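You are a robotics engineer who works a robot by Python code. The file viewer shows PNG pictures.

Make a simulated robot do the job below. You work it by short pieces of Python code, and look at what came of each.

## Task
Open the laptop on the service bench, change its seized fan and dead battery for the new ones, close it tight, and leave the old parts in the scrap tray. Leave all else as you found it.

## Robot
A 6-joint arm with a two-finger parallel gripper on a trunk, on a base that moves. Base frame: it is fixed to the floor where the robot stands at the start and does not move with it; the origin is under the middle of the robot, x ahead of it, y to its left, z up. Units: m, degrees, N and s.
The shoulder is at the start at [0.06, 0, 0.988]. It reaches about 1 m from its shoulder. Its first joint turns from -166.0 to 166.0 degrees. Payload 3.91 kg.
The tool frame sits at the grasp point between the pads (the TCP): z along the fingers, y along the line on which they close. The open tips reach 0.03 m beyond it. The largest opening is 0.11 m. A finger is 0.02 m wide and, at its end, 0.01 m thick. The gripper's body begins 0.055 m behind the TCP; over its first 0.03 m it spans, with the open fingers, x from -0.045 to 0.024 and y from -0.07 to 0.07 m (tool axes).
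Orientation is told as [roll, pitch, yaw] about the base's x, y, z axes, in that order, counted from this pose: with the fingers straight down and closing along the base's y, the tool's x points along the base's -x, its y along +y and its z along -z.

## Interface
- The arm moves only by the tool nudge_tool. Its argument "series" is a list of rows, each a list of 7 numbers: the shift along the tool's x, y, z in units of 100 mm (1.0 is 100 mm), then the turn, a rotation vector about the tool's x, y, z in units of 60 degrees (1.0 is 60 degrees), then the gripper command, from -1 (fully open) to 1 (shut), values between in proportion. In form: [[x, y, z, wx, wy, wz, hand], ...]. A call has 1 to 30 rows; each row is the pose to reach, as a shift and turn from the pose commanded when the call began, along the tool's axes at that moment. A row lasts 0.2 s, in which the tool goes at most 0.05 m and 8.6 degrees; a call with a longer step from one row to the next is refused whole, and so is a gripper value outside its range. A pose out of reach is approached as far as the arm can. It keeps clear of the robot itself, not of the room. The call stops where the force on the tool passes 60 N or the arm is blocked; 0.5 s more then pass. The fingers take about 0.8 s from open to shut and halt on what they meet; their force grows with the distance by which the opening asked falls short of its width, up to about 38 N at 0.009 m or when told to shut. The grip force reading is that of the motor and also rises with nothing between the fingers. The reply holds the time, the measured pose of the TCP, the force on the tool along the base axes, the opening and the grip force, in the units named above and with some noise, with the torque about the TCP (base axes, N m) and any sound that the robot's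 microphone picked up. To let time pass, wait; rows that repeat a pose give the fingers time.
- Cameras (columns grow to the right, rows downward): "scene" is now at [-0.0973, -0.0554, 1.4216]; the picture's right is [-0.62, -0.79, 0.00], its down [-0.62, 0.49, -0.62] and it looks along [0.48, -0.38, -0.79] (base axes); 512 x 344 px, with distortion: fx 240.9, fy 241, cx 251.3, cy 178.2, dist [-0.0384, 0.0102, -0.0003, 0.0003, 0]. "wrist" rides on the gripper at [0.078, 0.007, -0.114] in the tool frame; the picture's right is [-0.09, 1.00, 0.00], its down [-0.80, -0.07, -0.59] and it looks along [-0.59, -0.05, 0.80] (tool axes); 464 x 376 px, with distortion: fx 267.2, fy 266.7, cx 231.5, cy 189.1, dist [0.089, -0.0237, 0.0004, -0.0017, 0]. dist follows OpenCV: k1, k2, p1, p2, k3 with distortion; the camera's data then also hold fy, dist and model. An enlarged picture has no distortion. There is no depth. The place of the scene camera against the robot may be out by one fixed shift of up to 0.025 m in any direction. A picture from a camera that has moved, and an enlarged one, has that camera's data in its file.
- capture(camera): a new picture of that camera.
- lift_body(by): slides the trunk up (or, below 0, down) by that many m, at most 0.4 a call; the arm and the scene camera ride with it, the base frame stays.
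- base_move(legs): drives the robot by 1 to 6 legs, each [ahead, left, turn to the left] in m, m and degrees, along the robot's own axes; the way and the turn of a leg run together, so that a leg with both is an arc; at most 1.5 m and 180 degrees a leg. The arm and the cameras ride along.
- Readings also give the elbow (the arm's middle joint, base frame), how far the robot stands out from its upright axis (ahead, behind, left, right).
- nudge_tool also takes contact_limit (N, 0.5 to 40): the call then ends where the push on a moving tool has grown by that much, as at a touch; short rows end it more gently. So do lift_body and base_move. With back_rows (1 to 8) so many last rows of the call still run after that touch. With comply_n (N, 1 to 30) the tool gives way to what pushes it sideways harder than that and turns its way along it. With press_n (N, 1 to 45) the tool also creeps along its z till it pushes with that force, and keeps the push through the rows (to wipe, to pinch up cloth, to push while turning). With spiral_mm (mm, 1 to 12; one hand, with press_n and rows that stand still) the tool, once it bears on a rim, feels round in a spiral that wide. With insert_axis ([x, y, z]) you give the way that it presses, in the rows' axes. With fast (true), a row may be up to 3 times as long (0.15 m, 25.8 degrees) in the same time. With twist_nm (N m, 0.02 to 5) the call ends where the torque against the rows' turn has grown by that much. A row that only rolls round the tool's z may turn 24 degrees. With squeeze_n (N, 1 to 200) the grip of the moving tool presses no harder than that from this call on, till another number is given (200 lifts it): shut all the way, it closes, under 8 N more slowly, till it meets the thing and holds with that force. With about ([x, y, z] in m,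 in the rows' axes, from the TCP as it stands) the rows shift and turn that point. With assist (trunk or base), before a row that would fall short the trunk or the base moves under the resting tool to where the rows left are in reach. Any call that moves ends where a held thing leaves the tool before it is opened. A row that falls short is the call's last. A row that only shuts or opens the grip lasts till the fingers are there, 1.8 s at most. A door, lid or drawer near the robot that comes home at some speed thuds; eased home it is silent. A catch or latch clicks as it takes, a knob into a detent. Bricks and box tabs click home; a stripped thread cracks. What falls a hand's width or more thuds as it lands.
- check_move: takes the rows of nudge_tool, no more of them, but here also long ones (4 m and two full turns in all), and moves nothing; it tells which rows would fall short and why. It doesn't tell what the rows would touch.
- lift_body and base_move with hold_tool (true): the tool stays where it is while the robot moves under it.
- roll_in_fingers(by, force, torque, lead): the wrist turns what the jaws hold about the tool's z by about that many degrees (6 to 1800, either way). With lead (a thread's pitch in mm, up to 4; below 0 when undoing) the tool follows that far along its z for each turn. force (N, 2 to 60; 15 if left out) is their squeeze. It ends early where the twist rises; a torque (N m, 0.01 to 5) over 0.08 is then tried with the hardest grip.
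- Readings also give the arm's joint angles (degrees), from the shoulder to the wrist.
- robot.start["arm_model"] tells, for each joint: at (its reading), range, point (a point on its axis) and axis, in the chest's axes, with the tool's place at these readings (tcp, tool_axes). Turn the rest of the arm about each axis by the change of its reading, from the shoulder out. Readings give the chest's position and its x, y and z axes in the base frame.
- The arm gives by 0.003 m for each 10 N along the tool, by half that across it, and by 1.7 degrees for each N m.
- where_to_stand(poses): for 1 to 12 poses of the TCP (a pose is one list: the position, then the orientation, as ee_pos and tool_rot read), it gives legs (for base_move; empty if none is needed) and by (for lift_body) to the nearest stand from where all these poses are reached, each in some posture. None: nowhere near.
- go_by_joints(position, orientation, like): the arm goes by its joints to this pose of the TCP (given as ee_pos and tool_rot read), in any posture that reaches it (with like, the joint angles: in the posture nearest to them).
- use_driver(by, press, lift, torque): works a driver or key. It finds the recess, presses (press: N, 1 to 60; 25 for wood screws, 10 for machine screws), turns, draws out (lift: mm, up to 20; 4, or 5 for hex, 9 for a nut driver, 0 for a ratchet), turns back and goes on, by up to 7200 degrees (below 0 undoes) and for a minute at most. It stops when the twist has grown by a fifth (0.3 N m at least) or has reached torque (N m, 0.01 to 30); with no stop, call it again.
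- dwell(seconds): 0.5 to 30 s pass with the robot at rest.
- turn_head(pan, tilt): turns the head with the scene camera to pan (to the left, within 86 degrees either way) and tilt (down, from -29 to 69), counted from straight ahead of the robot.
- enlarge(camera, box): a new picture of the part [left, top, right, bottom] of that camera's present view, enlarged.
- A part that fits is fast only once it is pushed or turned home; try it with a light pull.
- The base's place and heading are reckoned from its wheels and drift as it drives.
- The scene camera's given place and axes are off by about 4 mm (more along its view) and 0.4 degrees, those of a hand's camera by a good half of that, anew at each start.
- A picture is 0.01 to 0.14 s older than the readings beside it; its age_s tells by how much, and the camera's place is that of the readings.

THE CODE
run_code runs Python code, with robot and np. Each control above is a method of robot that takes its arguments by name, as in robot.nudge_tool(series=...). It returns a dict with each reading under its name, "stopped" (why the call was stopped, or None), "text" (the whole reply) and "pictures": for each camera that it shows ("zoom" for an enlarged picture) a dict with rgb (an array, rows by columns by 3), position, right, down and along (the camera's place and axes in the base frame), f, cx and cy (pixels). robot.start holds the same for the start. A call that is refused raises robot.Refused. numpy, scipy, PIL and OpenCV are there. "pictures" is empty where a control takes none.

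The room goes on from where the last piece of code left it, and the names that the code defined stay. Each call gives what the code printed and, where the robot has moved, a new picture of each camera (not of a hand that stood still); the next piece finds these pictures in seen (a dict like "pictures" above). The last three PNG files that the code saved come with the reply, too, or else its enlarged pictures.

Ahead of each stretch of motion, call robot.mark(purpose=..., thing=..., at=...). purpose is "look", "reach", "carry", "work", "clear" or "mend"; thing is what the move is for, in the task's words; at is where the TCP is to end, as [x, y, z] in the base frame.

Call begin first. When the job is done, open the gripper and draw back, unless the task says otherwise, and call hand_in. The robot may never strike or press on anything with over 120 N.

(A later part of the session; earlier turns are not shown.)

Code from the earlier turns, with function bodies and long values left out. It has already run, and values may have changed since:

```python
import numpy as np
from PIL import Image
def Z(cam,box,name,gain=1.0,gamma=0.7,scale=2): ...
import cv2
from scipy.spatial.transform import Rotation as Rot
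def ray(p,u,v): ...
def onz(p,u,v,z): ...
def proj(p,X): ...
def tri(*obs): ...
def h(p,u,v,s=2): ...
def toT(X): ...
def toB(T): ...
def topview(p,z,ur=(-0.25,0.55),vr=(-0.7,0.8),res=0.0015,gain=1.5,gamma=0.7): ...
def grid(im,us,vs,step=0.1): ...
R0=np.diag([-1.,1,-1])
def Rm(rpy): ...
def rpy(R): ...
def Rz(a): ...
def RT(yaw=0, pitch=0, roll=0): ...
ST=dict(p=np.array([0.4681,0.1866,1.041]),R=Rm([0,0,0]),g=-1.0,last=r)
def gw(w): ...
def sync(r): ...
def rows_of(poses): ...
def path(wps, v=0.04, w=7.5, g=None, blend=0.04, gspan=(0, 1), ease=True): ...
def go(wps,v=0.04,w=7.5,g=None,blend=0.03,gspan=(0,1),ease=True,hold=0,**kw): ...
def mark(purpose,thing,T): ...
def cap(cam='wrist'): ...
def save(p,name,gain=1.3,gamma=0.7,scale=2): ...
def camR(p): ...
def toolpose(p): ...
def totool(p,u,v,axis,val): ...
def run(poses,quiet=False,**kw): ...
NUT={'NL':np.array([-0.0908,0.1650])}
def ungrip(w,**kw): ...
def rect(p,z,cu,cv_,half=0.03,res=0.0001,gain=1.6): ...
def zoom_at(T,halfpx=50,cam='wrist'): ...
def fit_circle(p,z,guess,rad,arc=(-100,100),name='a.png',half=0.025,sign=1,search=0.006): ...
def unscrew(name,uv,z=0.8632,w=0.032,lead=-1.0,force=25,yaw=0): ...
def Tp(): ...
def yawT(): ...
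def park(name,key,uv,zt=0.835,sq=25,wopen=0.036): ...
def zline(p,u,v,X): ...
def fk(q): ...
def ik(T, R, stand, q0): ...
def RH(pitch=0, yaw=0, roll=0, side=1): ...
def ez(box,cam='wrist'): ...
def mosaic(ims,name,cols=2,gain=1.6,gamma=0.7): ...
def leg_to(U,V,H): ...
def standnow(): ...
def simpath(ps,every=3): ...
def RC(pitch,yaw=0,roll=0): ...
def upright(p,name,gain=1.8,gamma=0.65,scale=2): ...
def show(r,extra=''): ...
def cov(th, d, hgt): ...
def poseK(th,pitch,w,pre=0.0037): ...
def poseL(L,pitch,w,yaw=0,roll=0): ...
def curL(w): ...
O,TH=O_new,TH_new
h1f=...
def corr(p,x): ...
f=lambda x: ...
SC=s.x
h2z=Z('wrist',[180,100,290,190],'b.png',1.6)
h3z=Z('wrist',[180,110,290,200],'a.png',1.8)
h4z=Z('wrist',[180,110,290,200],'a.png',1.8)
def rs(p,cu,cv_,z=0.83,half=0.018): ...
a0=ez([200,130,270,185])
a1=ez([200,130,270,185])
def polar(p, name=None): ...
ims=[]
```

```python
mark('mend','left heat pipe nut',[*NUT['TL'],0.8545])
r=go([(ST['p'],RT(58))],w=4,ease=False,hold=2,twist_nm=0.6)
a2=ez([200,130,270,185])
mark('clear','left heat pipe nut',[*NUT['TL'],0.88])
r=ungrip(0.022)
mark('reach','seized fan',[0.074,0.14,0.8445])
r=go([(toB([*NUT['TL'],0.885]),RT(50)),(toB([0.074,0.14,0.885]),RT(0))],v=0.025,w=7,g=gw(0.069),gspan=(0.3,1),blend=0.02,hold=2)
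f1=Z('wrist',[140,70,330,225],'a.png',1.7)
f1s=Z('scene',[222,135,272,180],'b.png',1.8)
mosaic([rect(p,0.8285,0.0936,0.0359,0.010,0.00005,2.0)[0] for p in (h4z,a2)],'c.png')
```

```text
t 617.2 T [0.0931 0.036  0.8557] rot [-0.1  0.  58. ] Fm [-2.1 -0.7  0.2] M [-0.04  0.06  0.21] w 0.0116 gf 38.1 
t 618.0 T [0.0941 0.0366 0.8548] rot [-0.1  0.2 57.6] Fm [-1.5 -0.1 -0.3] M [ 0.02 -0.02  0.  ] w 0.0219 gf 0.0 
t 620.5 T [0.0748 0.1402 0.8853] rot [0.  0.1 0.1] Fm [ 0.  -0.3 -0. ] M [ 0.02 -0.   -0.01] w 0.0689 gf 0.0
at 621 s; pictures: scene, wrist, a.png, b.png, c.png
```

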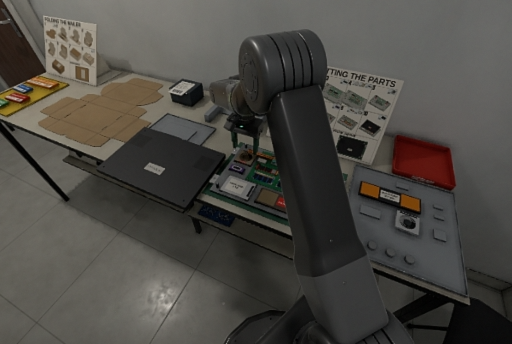

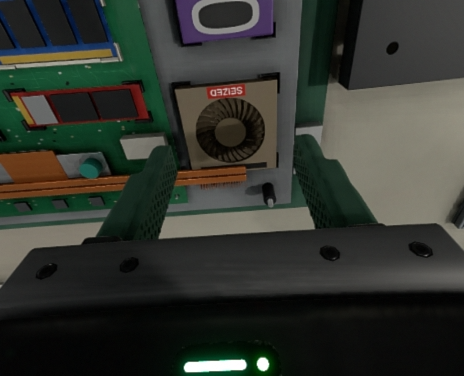

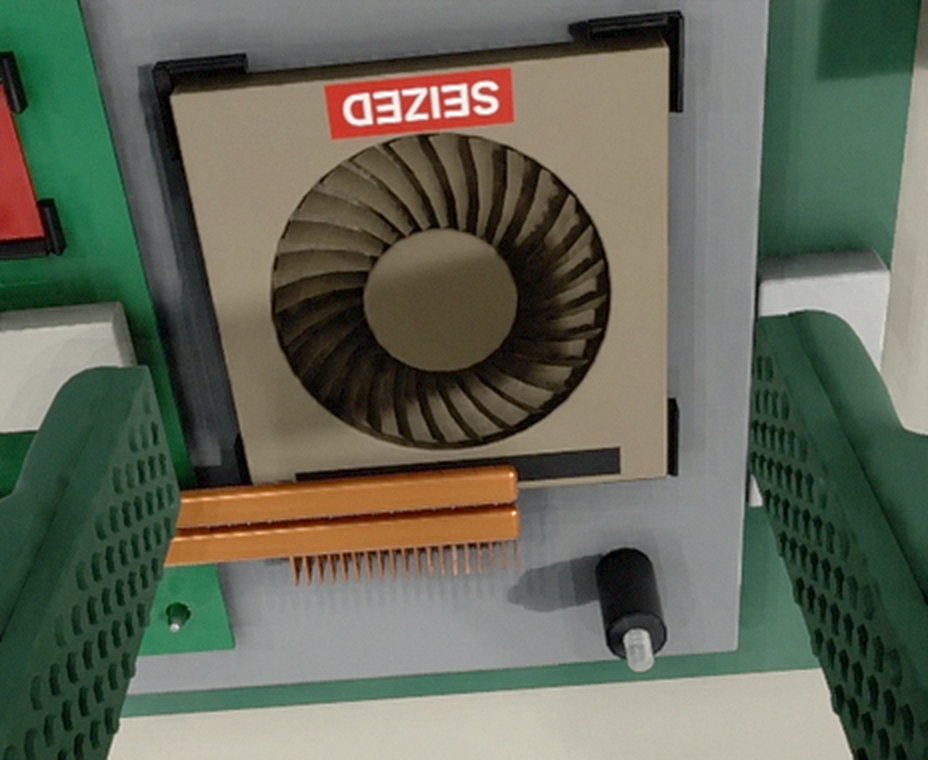

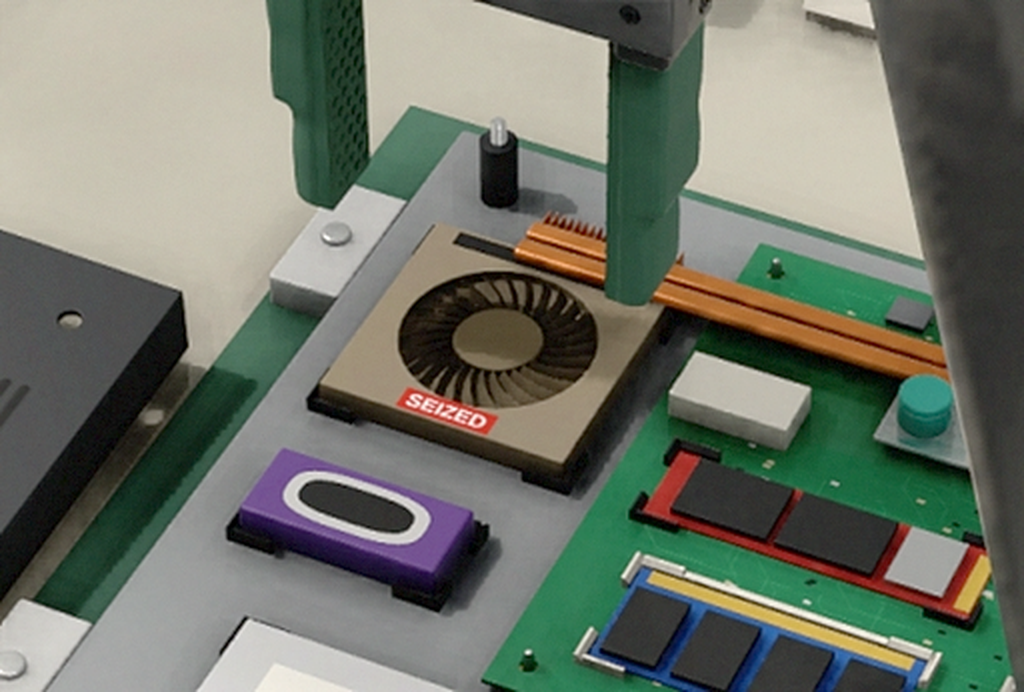

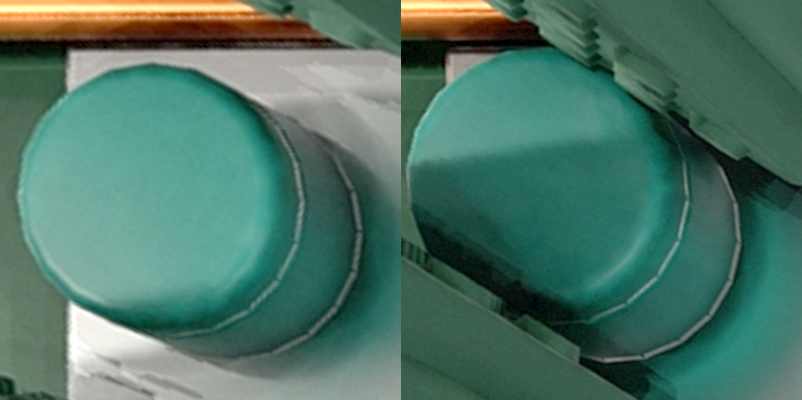

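```python
cs=corr(f1s,SC)
PT={'fanNR':((206,81),(172,94),(562,468)),'fanNL':((657,38),(668,44),(318,383)),'fanFL':((555,453),(666,476),(436,224)),'hub':((394,278),(440,300),(498,338)),
'pipeEndNear':((423,445),(517,470),(517,250)),'stud':((527,622),(640,661),(499,121)),'brNRtop':((180,62),(155,72),(572,481)),'brNLtop':((664,18),(683,20),(307,396)),'slotL':((519,449),(620,473),(463,233))}
for n,(a,b,c) in PT.items():
    X,e=tri(h(h1f,*a),h(f1,*b));X2,e2=tri(h(f1,*b),h(cs,*c));print(n,toT(X),e,'|',toT(X2),e2)
Image.fromarray(grid(*topview(f1,0.823,(0.03,0.135),(0.075,0.195),0.000125,1.8),step=0.01)).save('a.png')
Z('wrist',[165,72,205,105],'b.png',4,0.6);Z('wrist',[250,68,290,101],'c.png',4,0.6)
```

```text
fanNR [0.0442 0.1086 0.8217] [0.0003, 0.0003] | [0.0442 0.1084 0.8209] [0.0, 0.0]
fanNL [0.044  0.1729 0.8209] [0.0003, 0.0003] | [0.0431 0.1722 0.8236] [0.0003, 0.0003]
fanFL [0.1088 0.1733 0.8211] [0.0002, 0.0002] | [0.1085 0.1731 0.8214] [0.0002, 0.0002]
hub [0.0758 0.1407 0.8219] [0.0002, 0.0002] | [0.0754 0.1404 0.8232] [0.0005, 0.0005]
pipeEndNear [0.1046 0.1501 0.8227] [0.0002, 0.0002] | [0.1043 0.1494 0.8244] [0.001, 0.001]
stud [0.1321 0.1672 0.8374] [0.0001, 0.0001] | [0.1319 0.1668 0.8387] [0.0006, 0.0006]
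brNRtop [0.0425 0.1059 0.8168] [0.0002, 0.0002] | [0.0423 0.1058 0.8189] [0.0008, 0.0008]
brNLtop [0.0423 0.1754 0.8169] [0.0003, 0.0003] | [0.0414 0.1745 0.82  ] [0.0004, 0.0004]
slotL [0.1064 0.1659 0.8233] [0.0003, 0.0003] | [0.1077 0.1656 0.8216] [0.0006, 0.0006]
at 621 s; pictures: a.png, b.png, c.png
```

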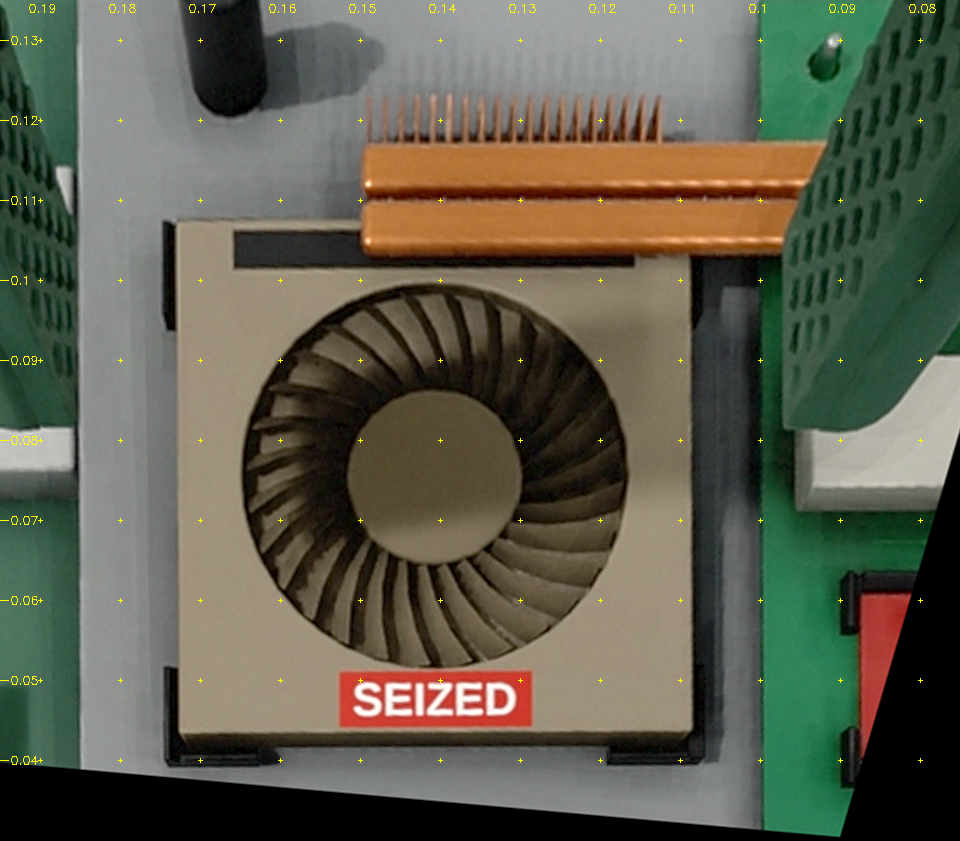

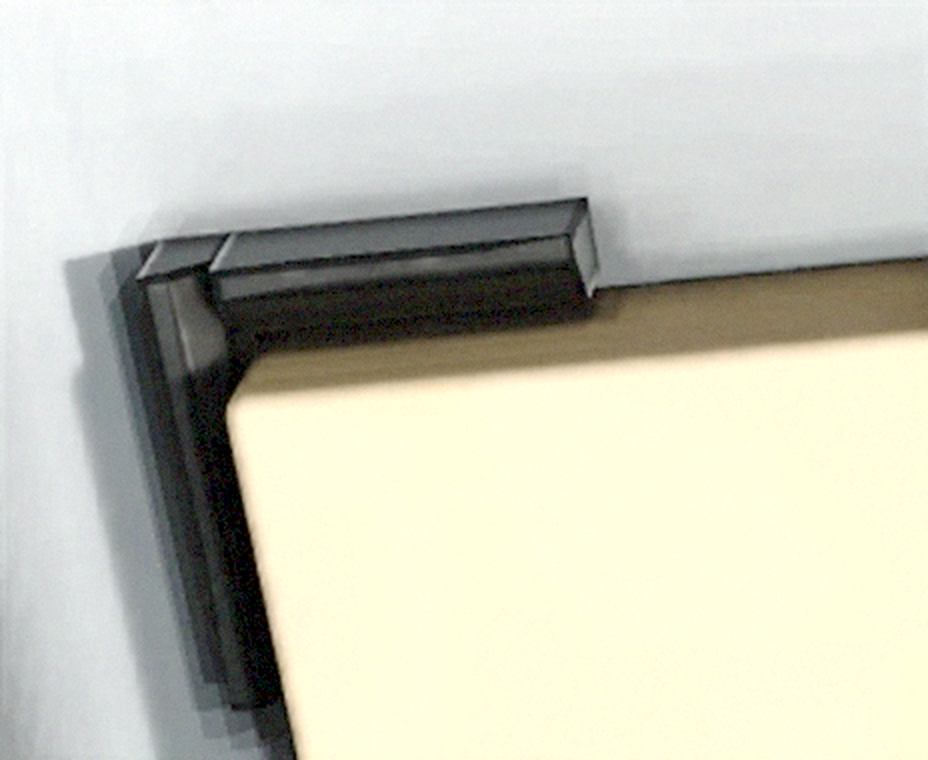

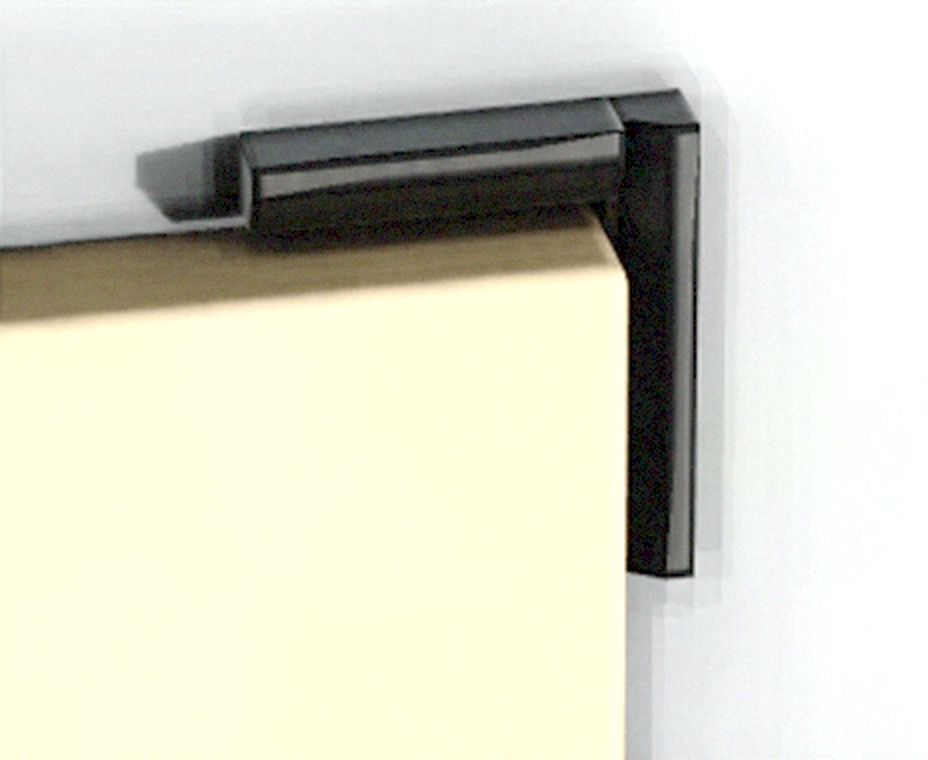

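```python
FANC=np.array([0.0757,0.1401]);FG=np.array([0.060,0.1401])
r=go([(toB([*FG,0.862]),RT(0)),(toB([*FG,0.853]),RT(0))],v=0.012,g=gw(0.0705),blend=0.003,hold=2)
f2=Z('wrist',[130,100,340,240],'a.png',1.7)
Image.fromarray(grid(*topview(f2,0.8265,(0.03,0.125),(0.075,0.205),0.000135,1.8),step=0.01)).save('b.png')
```

```text
t 622.4 T [0.0603 0.1392 0.8551] rot [-0.1  0.2  0.1] Fm [ 0.  -0.3 -0.1] M [-0.04 -0.01 -0.01] w 0.0706 gf 0.0
at 622 s; pictures: scene, wrist, a.png, b.png
```

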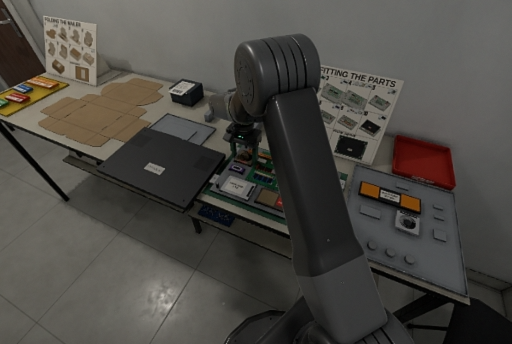

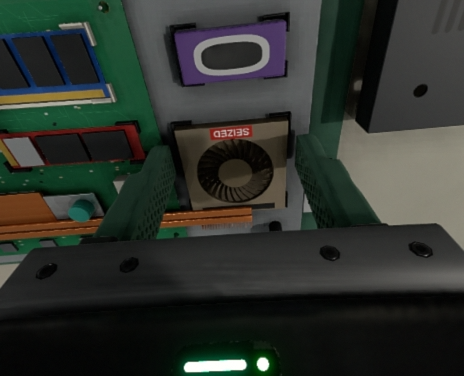

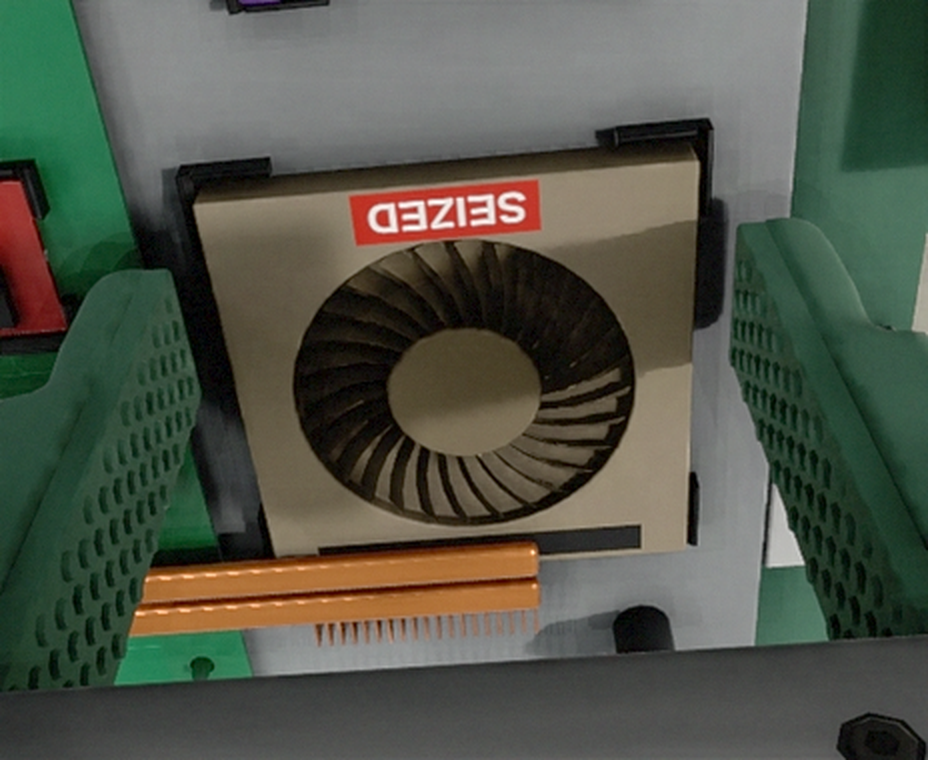

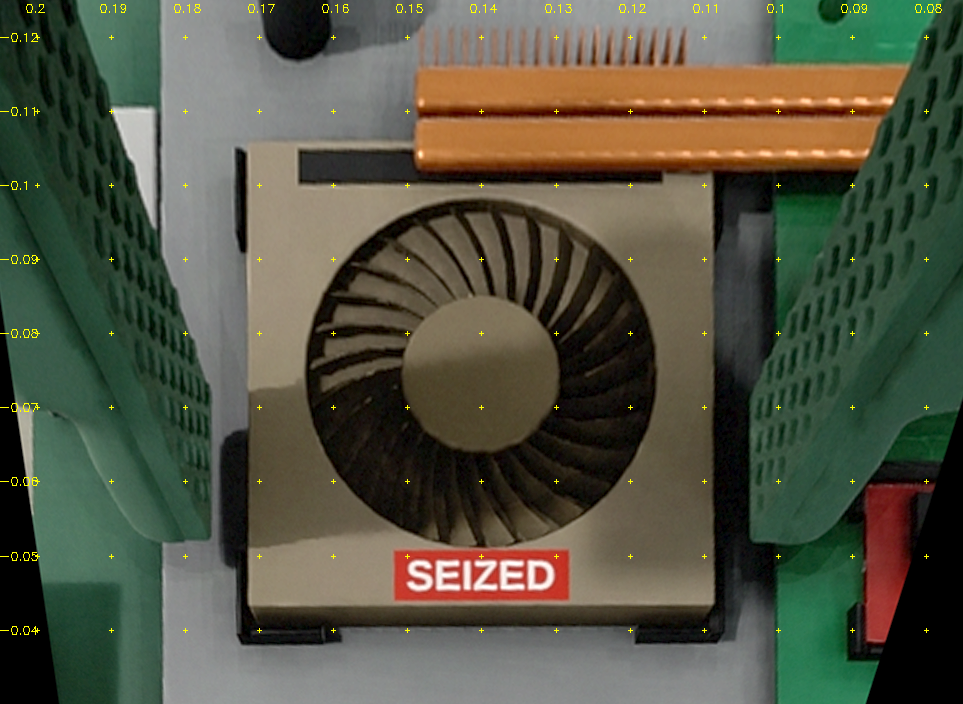

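```python
r=go([(toB([*FG,0.8425]),RT(0))],v=0.0015,ease=False,contact_limit=2.5,hold=1)
print(Tp())
f3=Z('wrist',[130,100,340,240],'a.png',1.7)
f3s=Z('scene',[222,140,267,175],'b.png',1.8)
```

```text
t 624.2 T [0.0602 0.1396 0.8473] rot [-0.2  0.2  0. ] F [0.4 0.5 0. ] M [0.02 0.02 0.01] w 0.0706 gf 0.0 
   > stopped in row 6: the force on the tool changed by as much as was asked; the commanded pose now lies on the row's line, as far along as the tool got
[0.06   0.1401 0.8473]
at 624 s; pictures: scene, wrist, a.png, b.png
```

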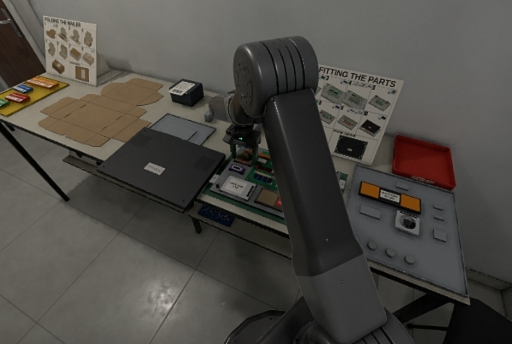

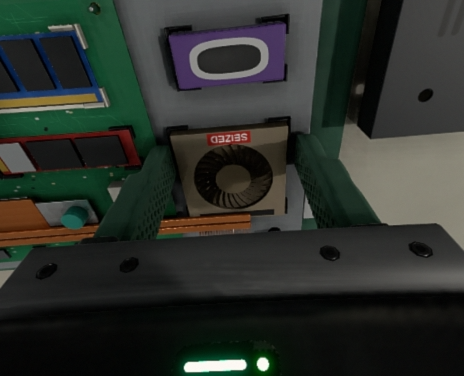

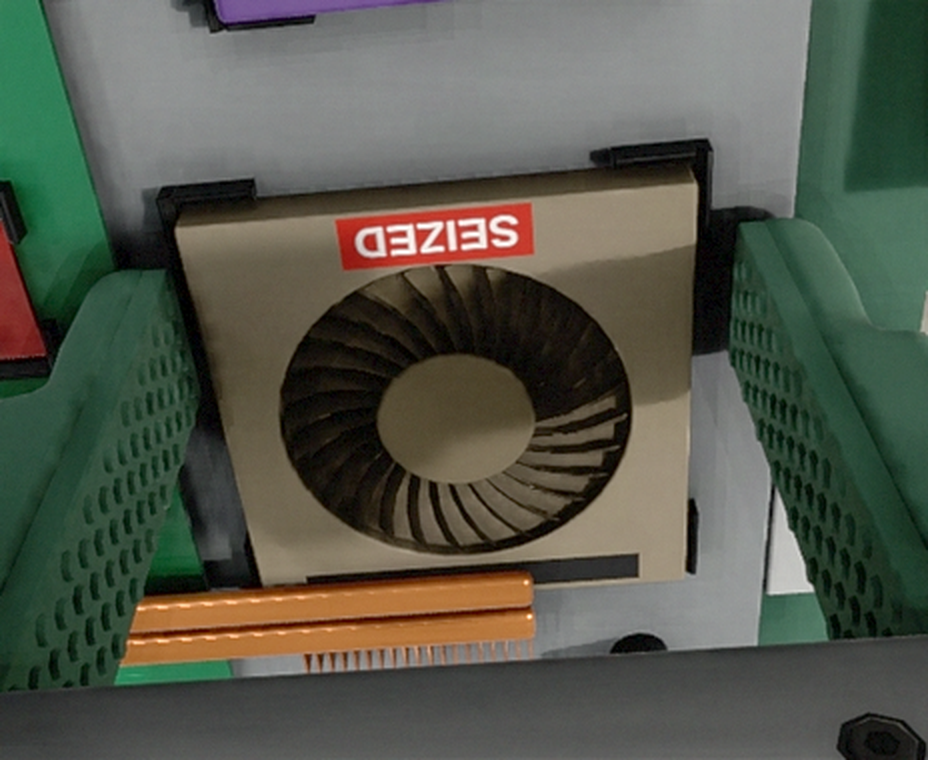

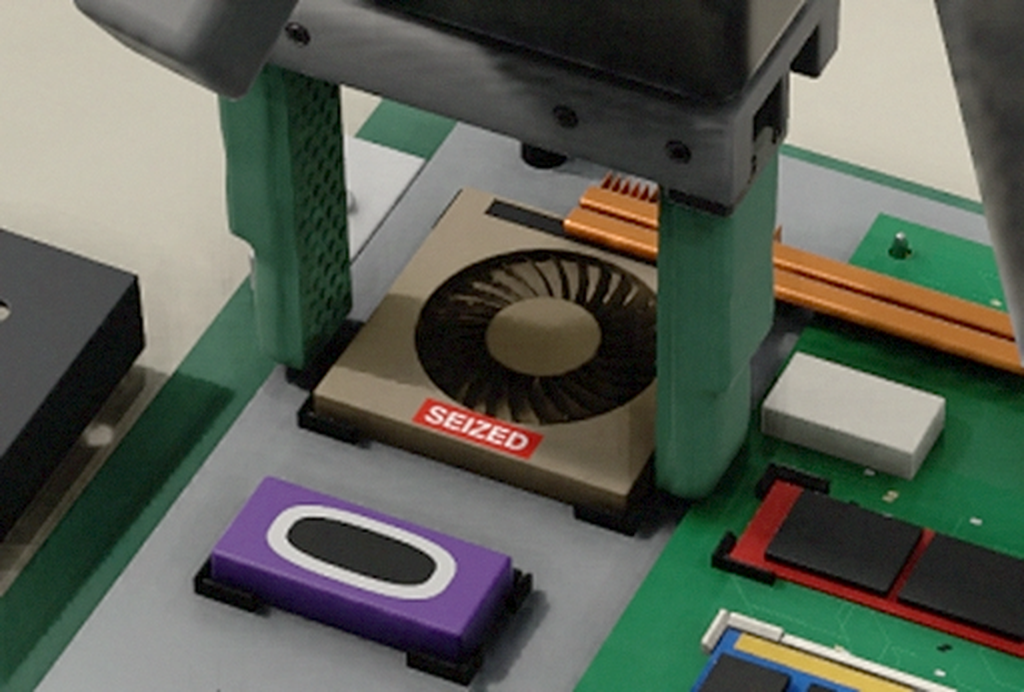

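```python
r=run([(toB([*FG,0.847]),RT(0),1.0)]*4,squeeze_n=22)
FGRIP=dict(p=Tp(),z=ez([130,100,340,240]),r=r)
def tilted(T0,piv,ang,shift=(0,0,0),yaw=0):
    # rotate pose (T0, vertical tool) about the V-parallel axis through piv; ang>0 lifts the near edge
    Ry=Rot.from_euler('y',ang,degrees=True).as_matrix()
    T=np.array(piv)+Ry@(np.array(T0)-piv)+np.array(shift)
    return toB(T),Rz(np.degrees(TH)+yaw)@Ry@R0
PIV=np.array([0.1077,FG[1],0.816]);T0=Tp()
mark('work','seized fan',toT(tilted(T0,PIV,4.5)[0]))
ps=[(*tilted(T0,PIV,a,shift=(-0.00005*a,0,0)),1.0) for a in np.linspace(0,4.5,7)[1:]]
print(toT(ps[-1][0]))
r=run(ps+[ps[-1]]*2,contact_limit=5)
f4=Z('wrist',[130,100,340,240],'a.png',1.7)
f4s=Z('scene',[222,140,267,175],'b.png',1.8)
```

```text
t 625.9 T [0.0609 0.1384 0.8471] rot [-0.2 -0.2  0. ] Fm [ 0.9 -1.5  1.3] M [ 0.01 -0.04 -0.01] w 0.0633 gf 22.4 
[0.0624 0.1401 0.8506]
t 627.7 T [0.0609 0.1377 0.8497] rot [-0.2  3.4 -0.3] F [-1.3 -4.1  2.8] M [-0.04 -0.04 -0.14] w 0.0633 gf 22.3 
   > stopped in row 6: the force on the tool changed by as much as was asked; the commanded pose now lies on the row's line, as far along as the tool got
at 628 s; pictures: scene, wrist, a.png, b.png
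```

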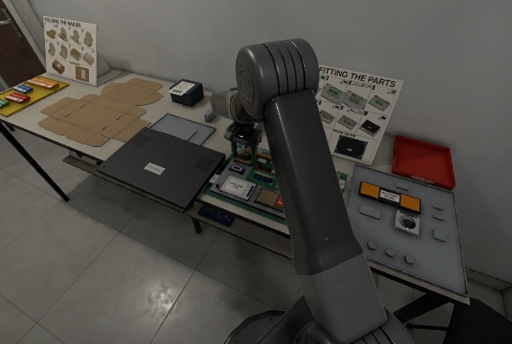

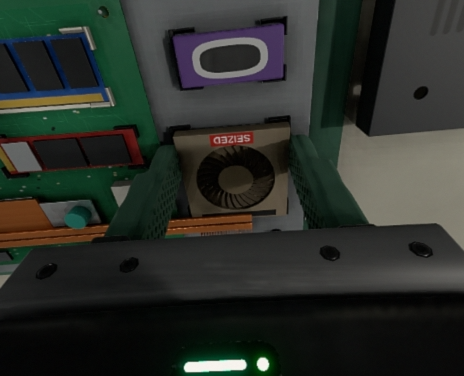

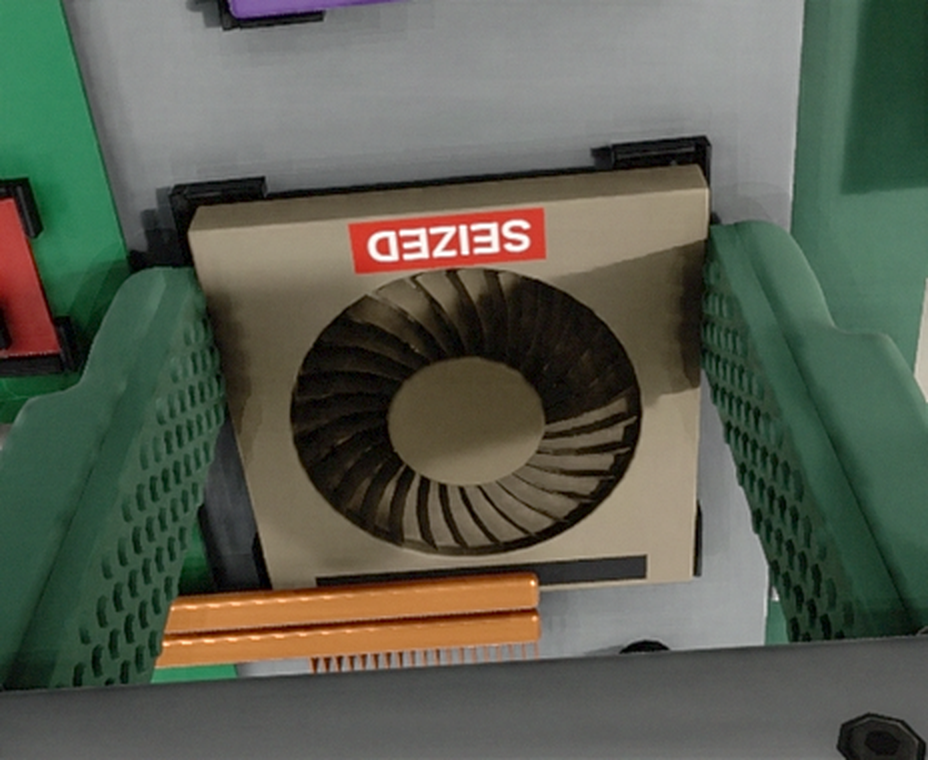

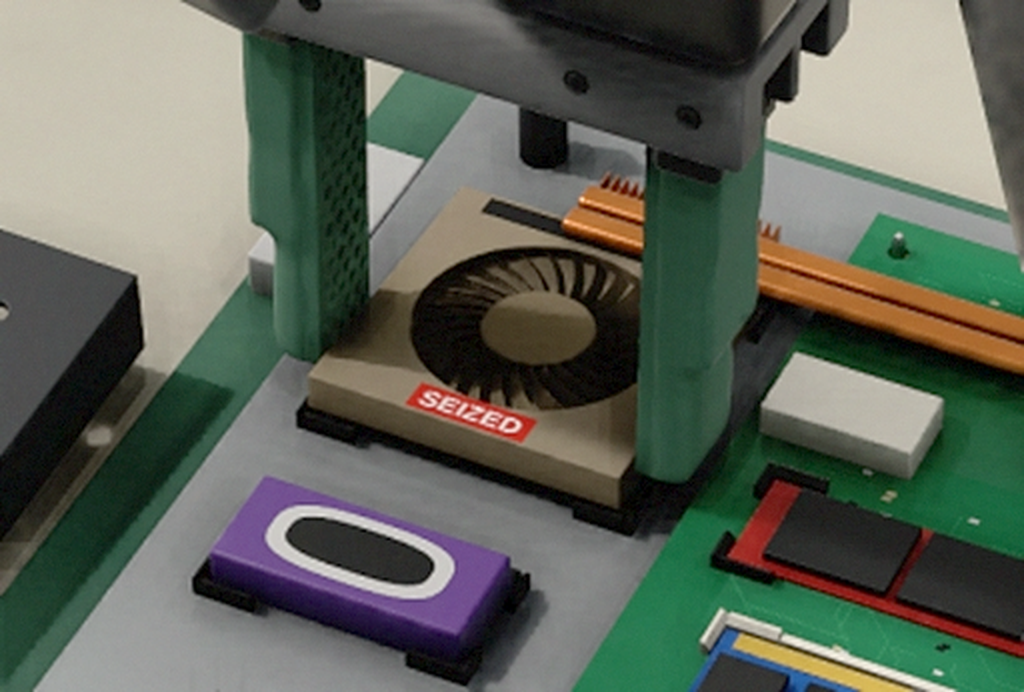

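```python
ps=[(*tilted(T0,PIV,4.3,shift=(-0.0005,-0.0013,0.0003)),1.0),(*tilted(T0,PIV,5,shift=(-0.0008,-0.0013,0.0003)),1.0)]
r=run(ps+[ps[-1]]*2)
ps=[(*tilted(T0,PIV,5.2,shift=(-d,-0.0013,0.0003)),1.0) for d in (0.002,0.004,0.006,0.008,0.010)]
r=run(ps+[ps[-1]]*2,contact_limit=5)
f5=Z('wrist',[130,100,340,240],'a.png',1.7)
f5s=Z('scene',[222,140,267,175],'b.png',1.8)
```

```text
t 628.6 T [0.0632 0.1395 0.8523] rot [ 0.1  5.  -0.4] Fm [-0.1  0.1 -1.2] M [ 0.02  0.08 -0.02] w 0.0633 gf 21.9 
t 630.4 T [0.0538 0.1389 0.8532] rot [-0.1  5.4 -0.5] Fm [-0.4 -0.2 -0.5] M [ 0.    0.   -0.01] w 0.0633 gf 22.5
at 630 s; pictures: scene, wrist, a.png, b.png
```

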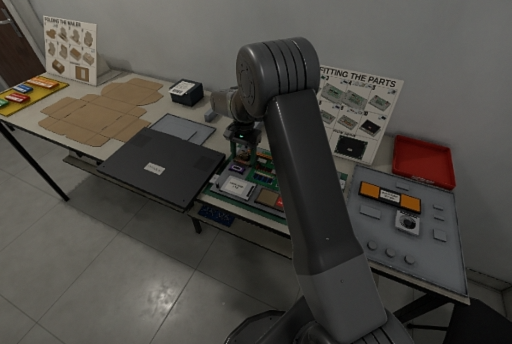

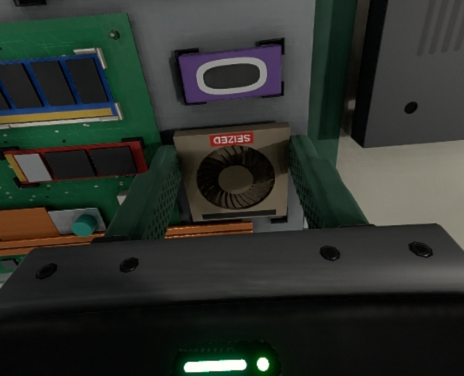

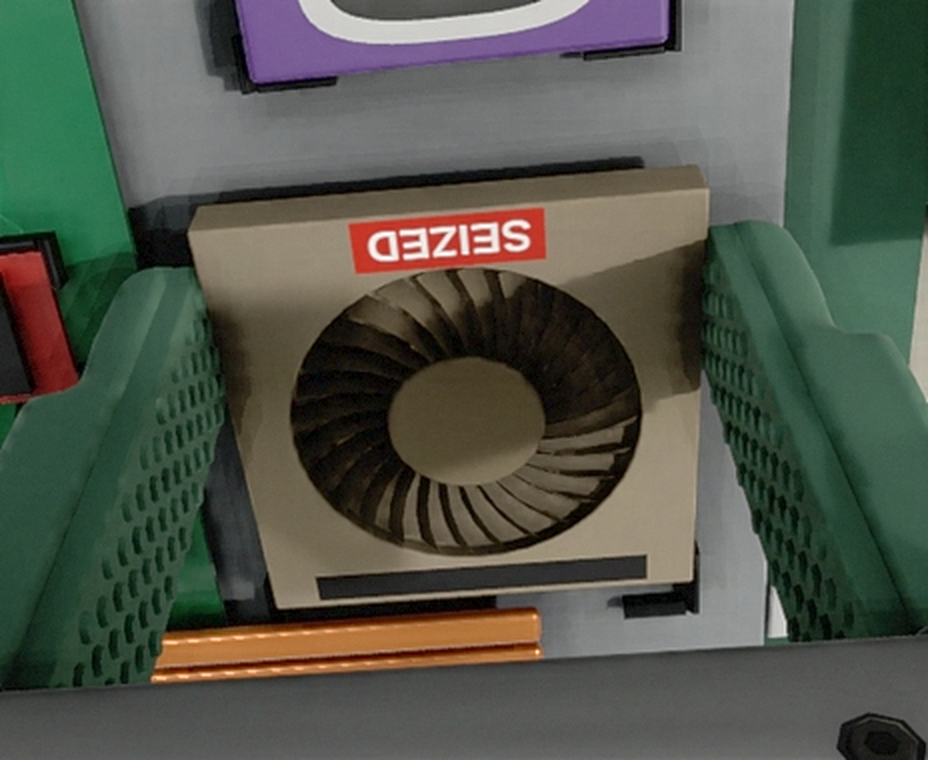

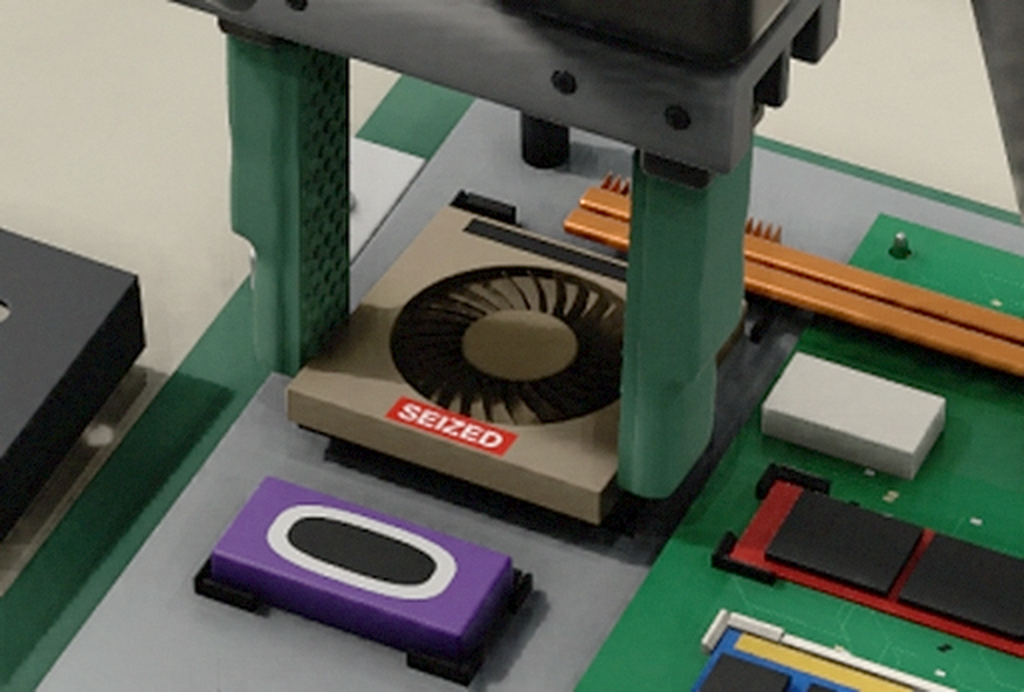

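```python
FOUT=dict(p=Tp(),R=ST['R'].copy(),r=r)
st=Z('scene',[380,125,470,200],'a.png',1.8)
sp=Z('scene',[350,170,460,250],'b.png',1.8)
Image.fromarray(grid(*topview(corr(st,SC),0.808,(0.2,0.52),(-0.62,-0.3),0.0005,1.8),step=0.05)).save('c.png')
```

```text
at 630 s; pictures: a.png, b.png, c.png
```

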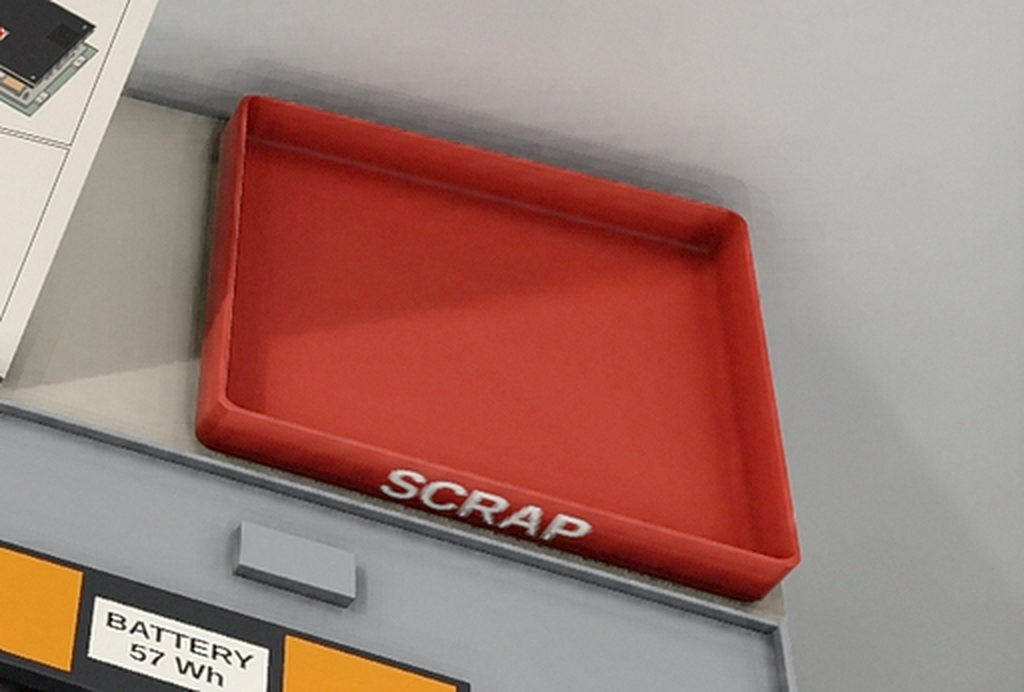

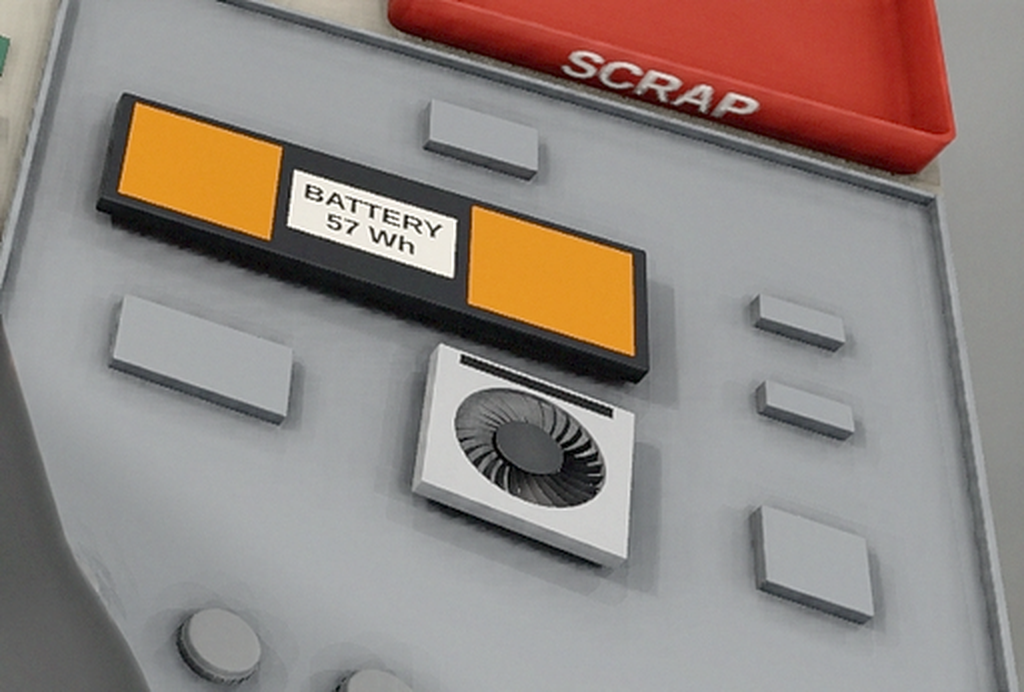

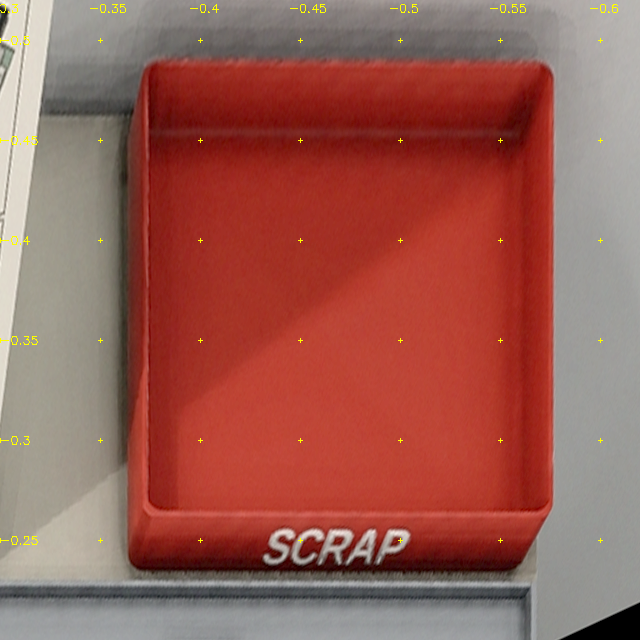

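```python
mark('carry','seized fan',[0.28,-0.498,0.838])
t=Tp()
r=go([(toB(t+[-0.001,0,0.012]),None)],v=0.006,ease=False,contact_limit=5)
if not r['stopped']:
    wps=[(toB([0.05,0.139,0.925]),RT(0)),(toB([0.12,-0.28,0.94]),RT(0)),(toB([0.28,-0.498,0.905]),RT(0)),(toB([0.28,-0.498,0.868]),RT(0))]
    r=go(wps,v=0.04,blend=0.025,hold=1)
    g1=cap();save(g1,'a.png',1.6)
    Image.fromarray(grid(*topview(g1,0.828,(0.18,0.47),(-0.62,-0.33),0.0004,1.8),step=0.02)).save('b.png')
```

```text
t 631.4 T [0.0535 0.1393 0.8657] rot [-0.2  5.4 -0.5] F [-0.8 -0.4 -1. ] M [0.03 0.   0.02] w 0.0633 gf 22.2 
t 636.3 T [ 0.2799 -0.4958  0.8682] rot [-0.2  0.2 -0.3] F [ 0.8 -0.2 -0.2] M [ 0.01  0.02 -0.01] w 0.0633 gf 22.0
at 636 s; pictures: scene, wrist, a.png, b.png
```

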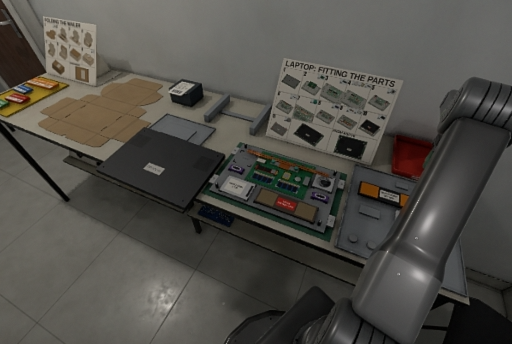

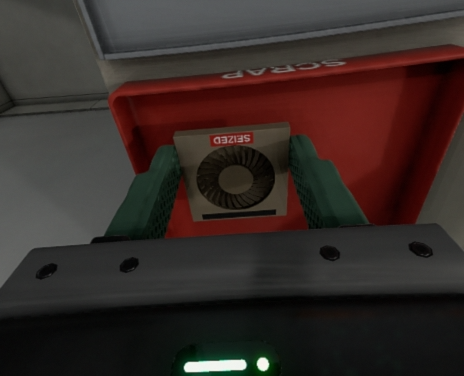

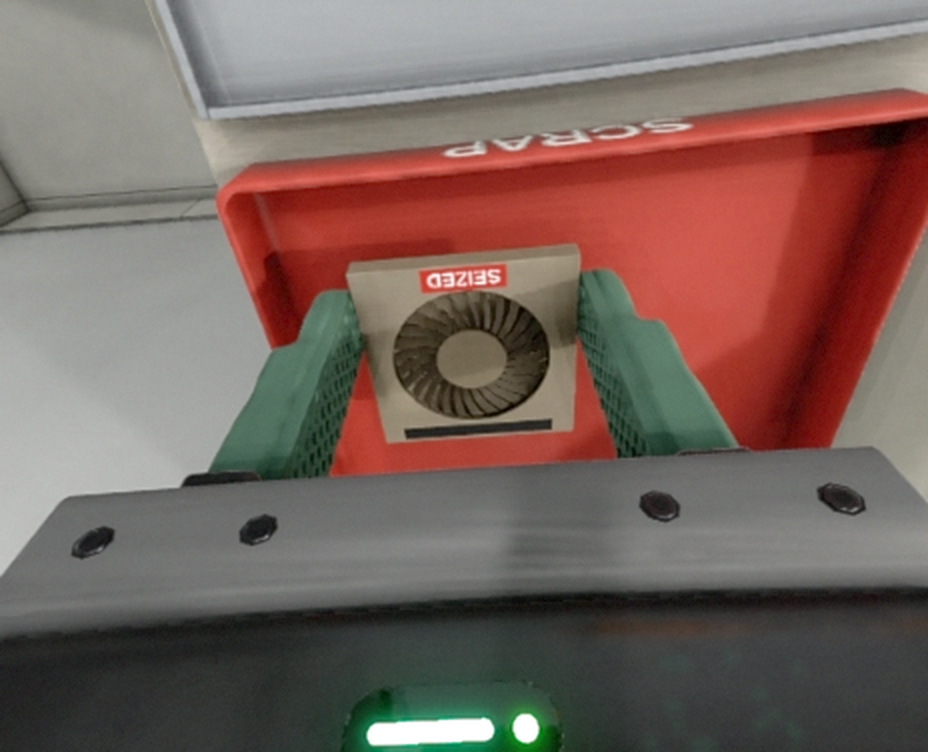

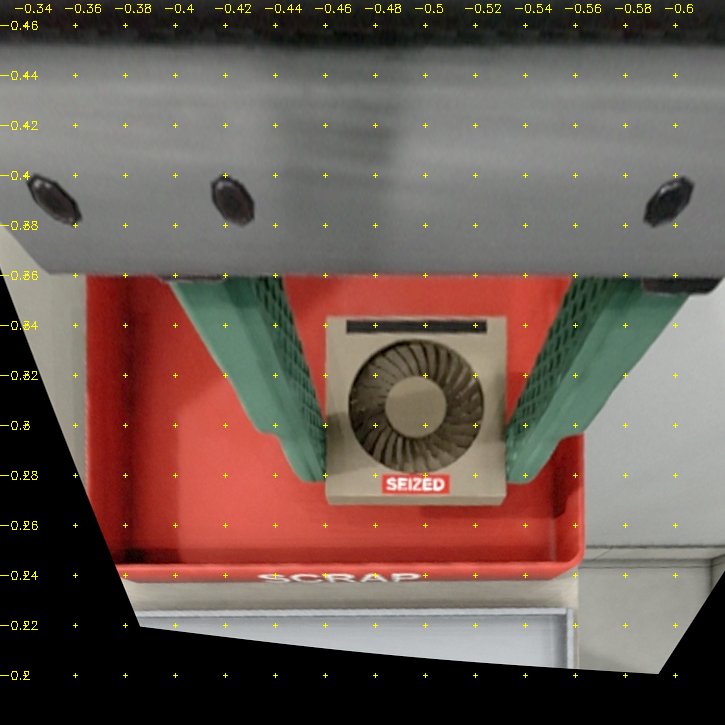

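```python
seat=Z('scene',[226,144,266,174],'c.png',1.8)
csp=corr(sp,SC)
NF=np.array([toT(onz(*h(csp,*uv),0.8235)) for uv in [(441,345),(634,415),(627,556),(417,479)]]);print(NF,NF.mean(0))
NB=np.array([toT(onz(*h(csp,*uv),0.8245)) for uv in [(124,94),(645,250),(648,369),(101,197)]]);print(NB,NB.mean(0))
r=go([(toB([0.28,-0.498,0.846]),RT(0))],v=0.012)
r=go([(toB([0.28,-0.498,0.832]),RT(0))],v=0.002,ease=False,contact_limit=2.5)
if r['stopped']:
    mark('clear','seized fan',[0.28,-0.498,0.89])
    r=ungrip(0.074)
    nf=NF.mean(0)
    mark('reach','new fan',[nf[0]-0.015,nf[1],0.847])
    r=go([(toB([0.28,-0.498,0.90]),RT(0)),(toB([nf[0]+0.02,nf[1]-0.01,0.915]),RT(0)),(toB([nf[0]-0.012,nf[1],0.885]),RT(0))],v=0.035,blend=0.02,hold=2)
    n1=Z('wrist',[140,70,330,225],'a.png',1.5)
    Image.fromarray(grid(*topview(n1,0.823,(nf[0]-0.05,nf[0]+0.06),(nf[1]-0.06,nf[1]+0.06),0.000125,1.5),step=0.01)).save('b.png')
```

```text
[[ 0.0555 -0.3857  0.8235]
 [ 0.052  -0.4484  0.8235]
 [-0.0098 -0.4454  0.8235]
 [-0.0076 -0.3806  0.8235]] [ 0.0225 -0.415   0.8235]
[[ 0.1318 -0.2652  0.8245]
 [ 0.1329 -0.4528  0.8245]
 [ 0.0744 -0.4528  0.8245]
 [ 0.0735 -0.2644  0.8245]] [ 0.1032 -0.3588  0.8245]
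t 637.5 T [ 0.2788 -0.5002  0.8453] rot [-0.2  0.2 -0.3] F [ 0.6  0.7 -0.2] M [-0.02 -0.01  0.04] w 0.0633 gf 22.3 
t 639.2 T [ 0.2775 -0.5006  0.839 ] rot [-0.2  0.2 -0.3] F [-0.4 -0.3  0.2] M [ 0.04  0.01 -0.03] w 0.0633 gf 22.5 
   > stopped in row 6: the force on the tool changed by as much as was asked; the commanded pose now lies on the row's line, as far along as the tool got
t 639.9 T [ 0.2776 -0.5011  0.8391] rot [-0.2  0.3 -0.3] Fm [0.2 0.2 0.1] M [-0.01 -0.    0.01] w 0.0739 gf 0.0 
t 642.8 T [ 0.0074 -0.4144  0.8855] rot [-0.2  0.2 -0.3] Fm [-0.1 -0.4 -0. ] M [-0.03  0.01  0.  ] w 0.0739 gf 0.0
at 643 s; pictures: scene, wrist, c.png, a.png, b.png
```

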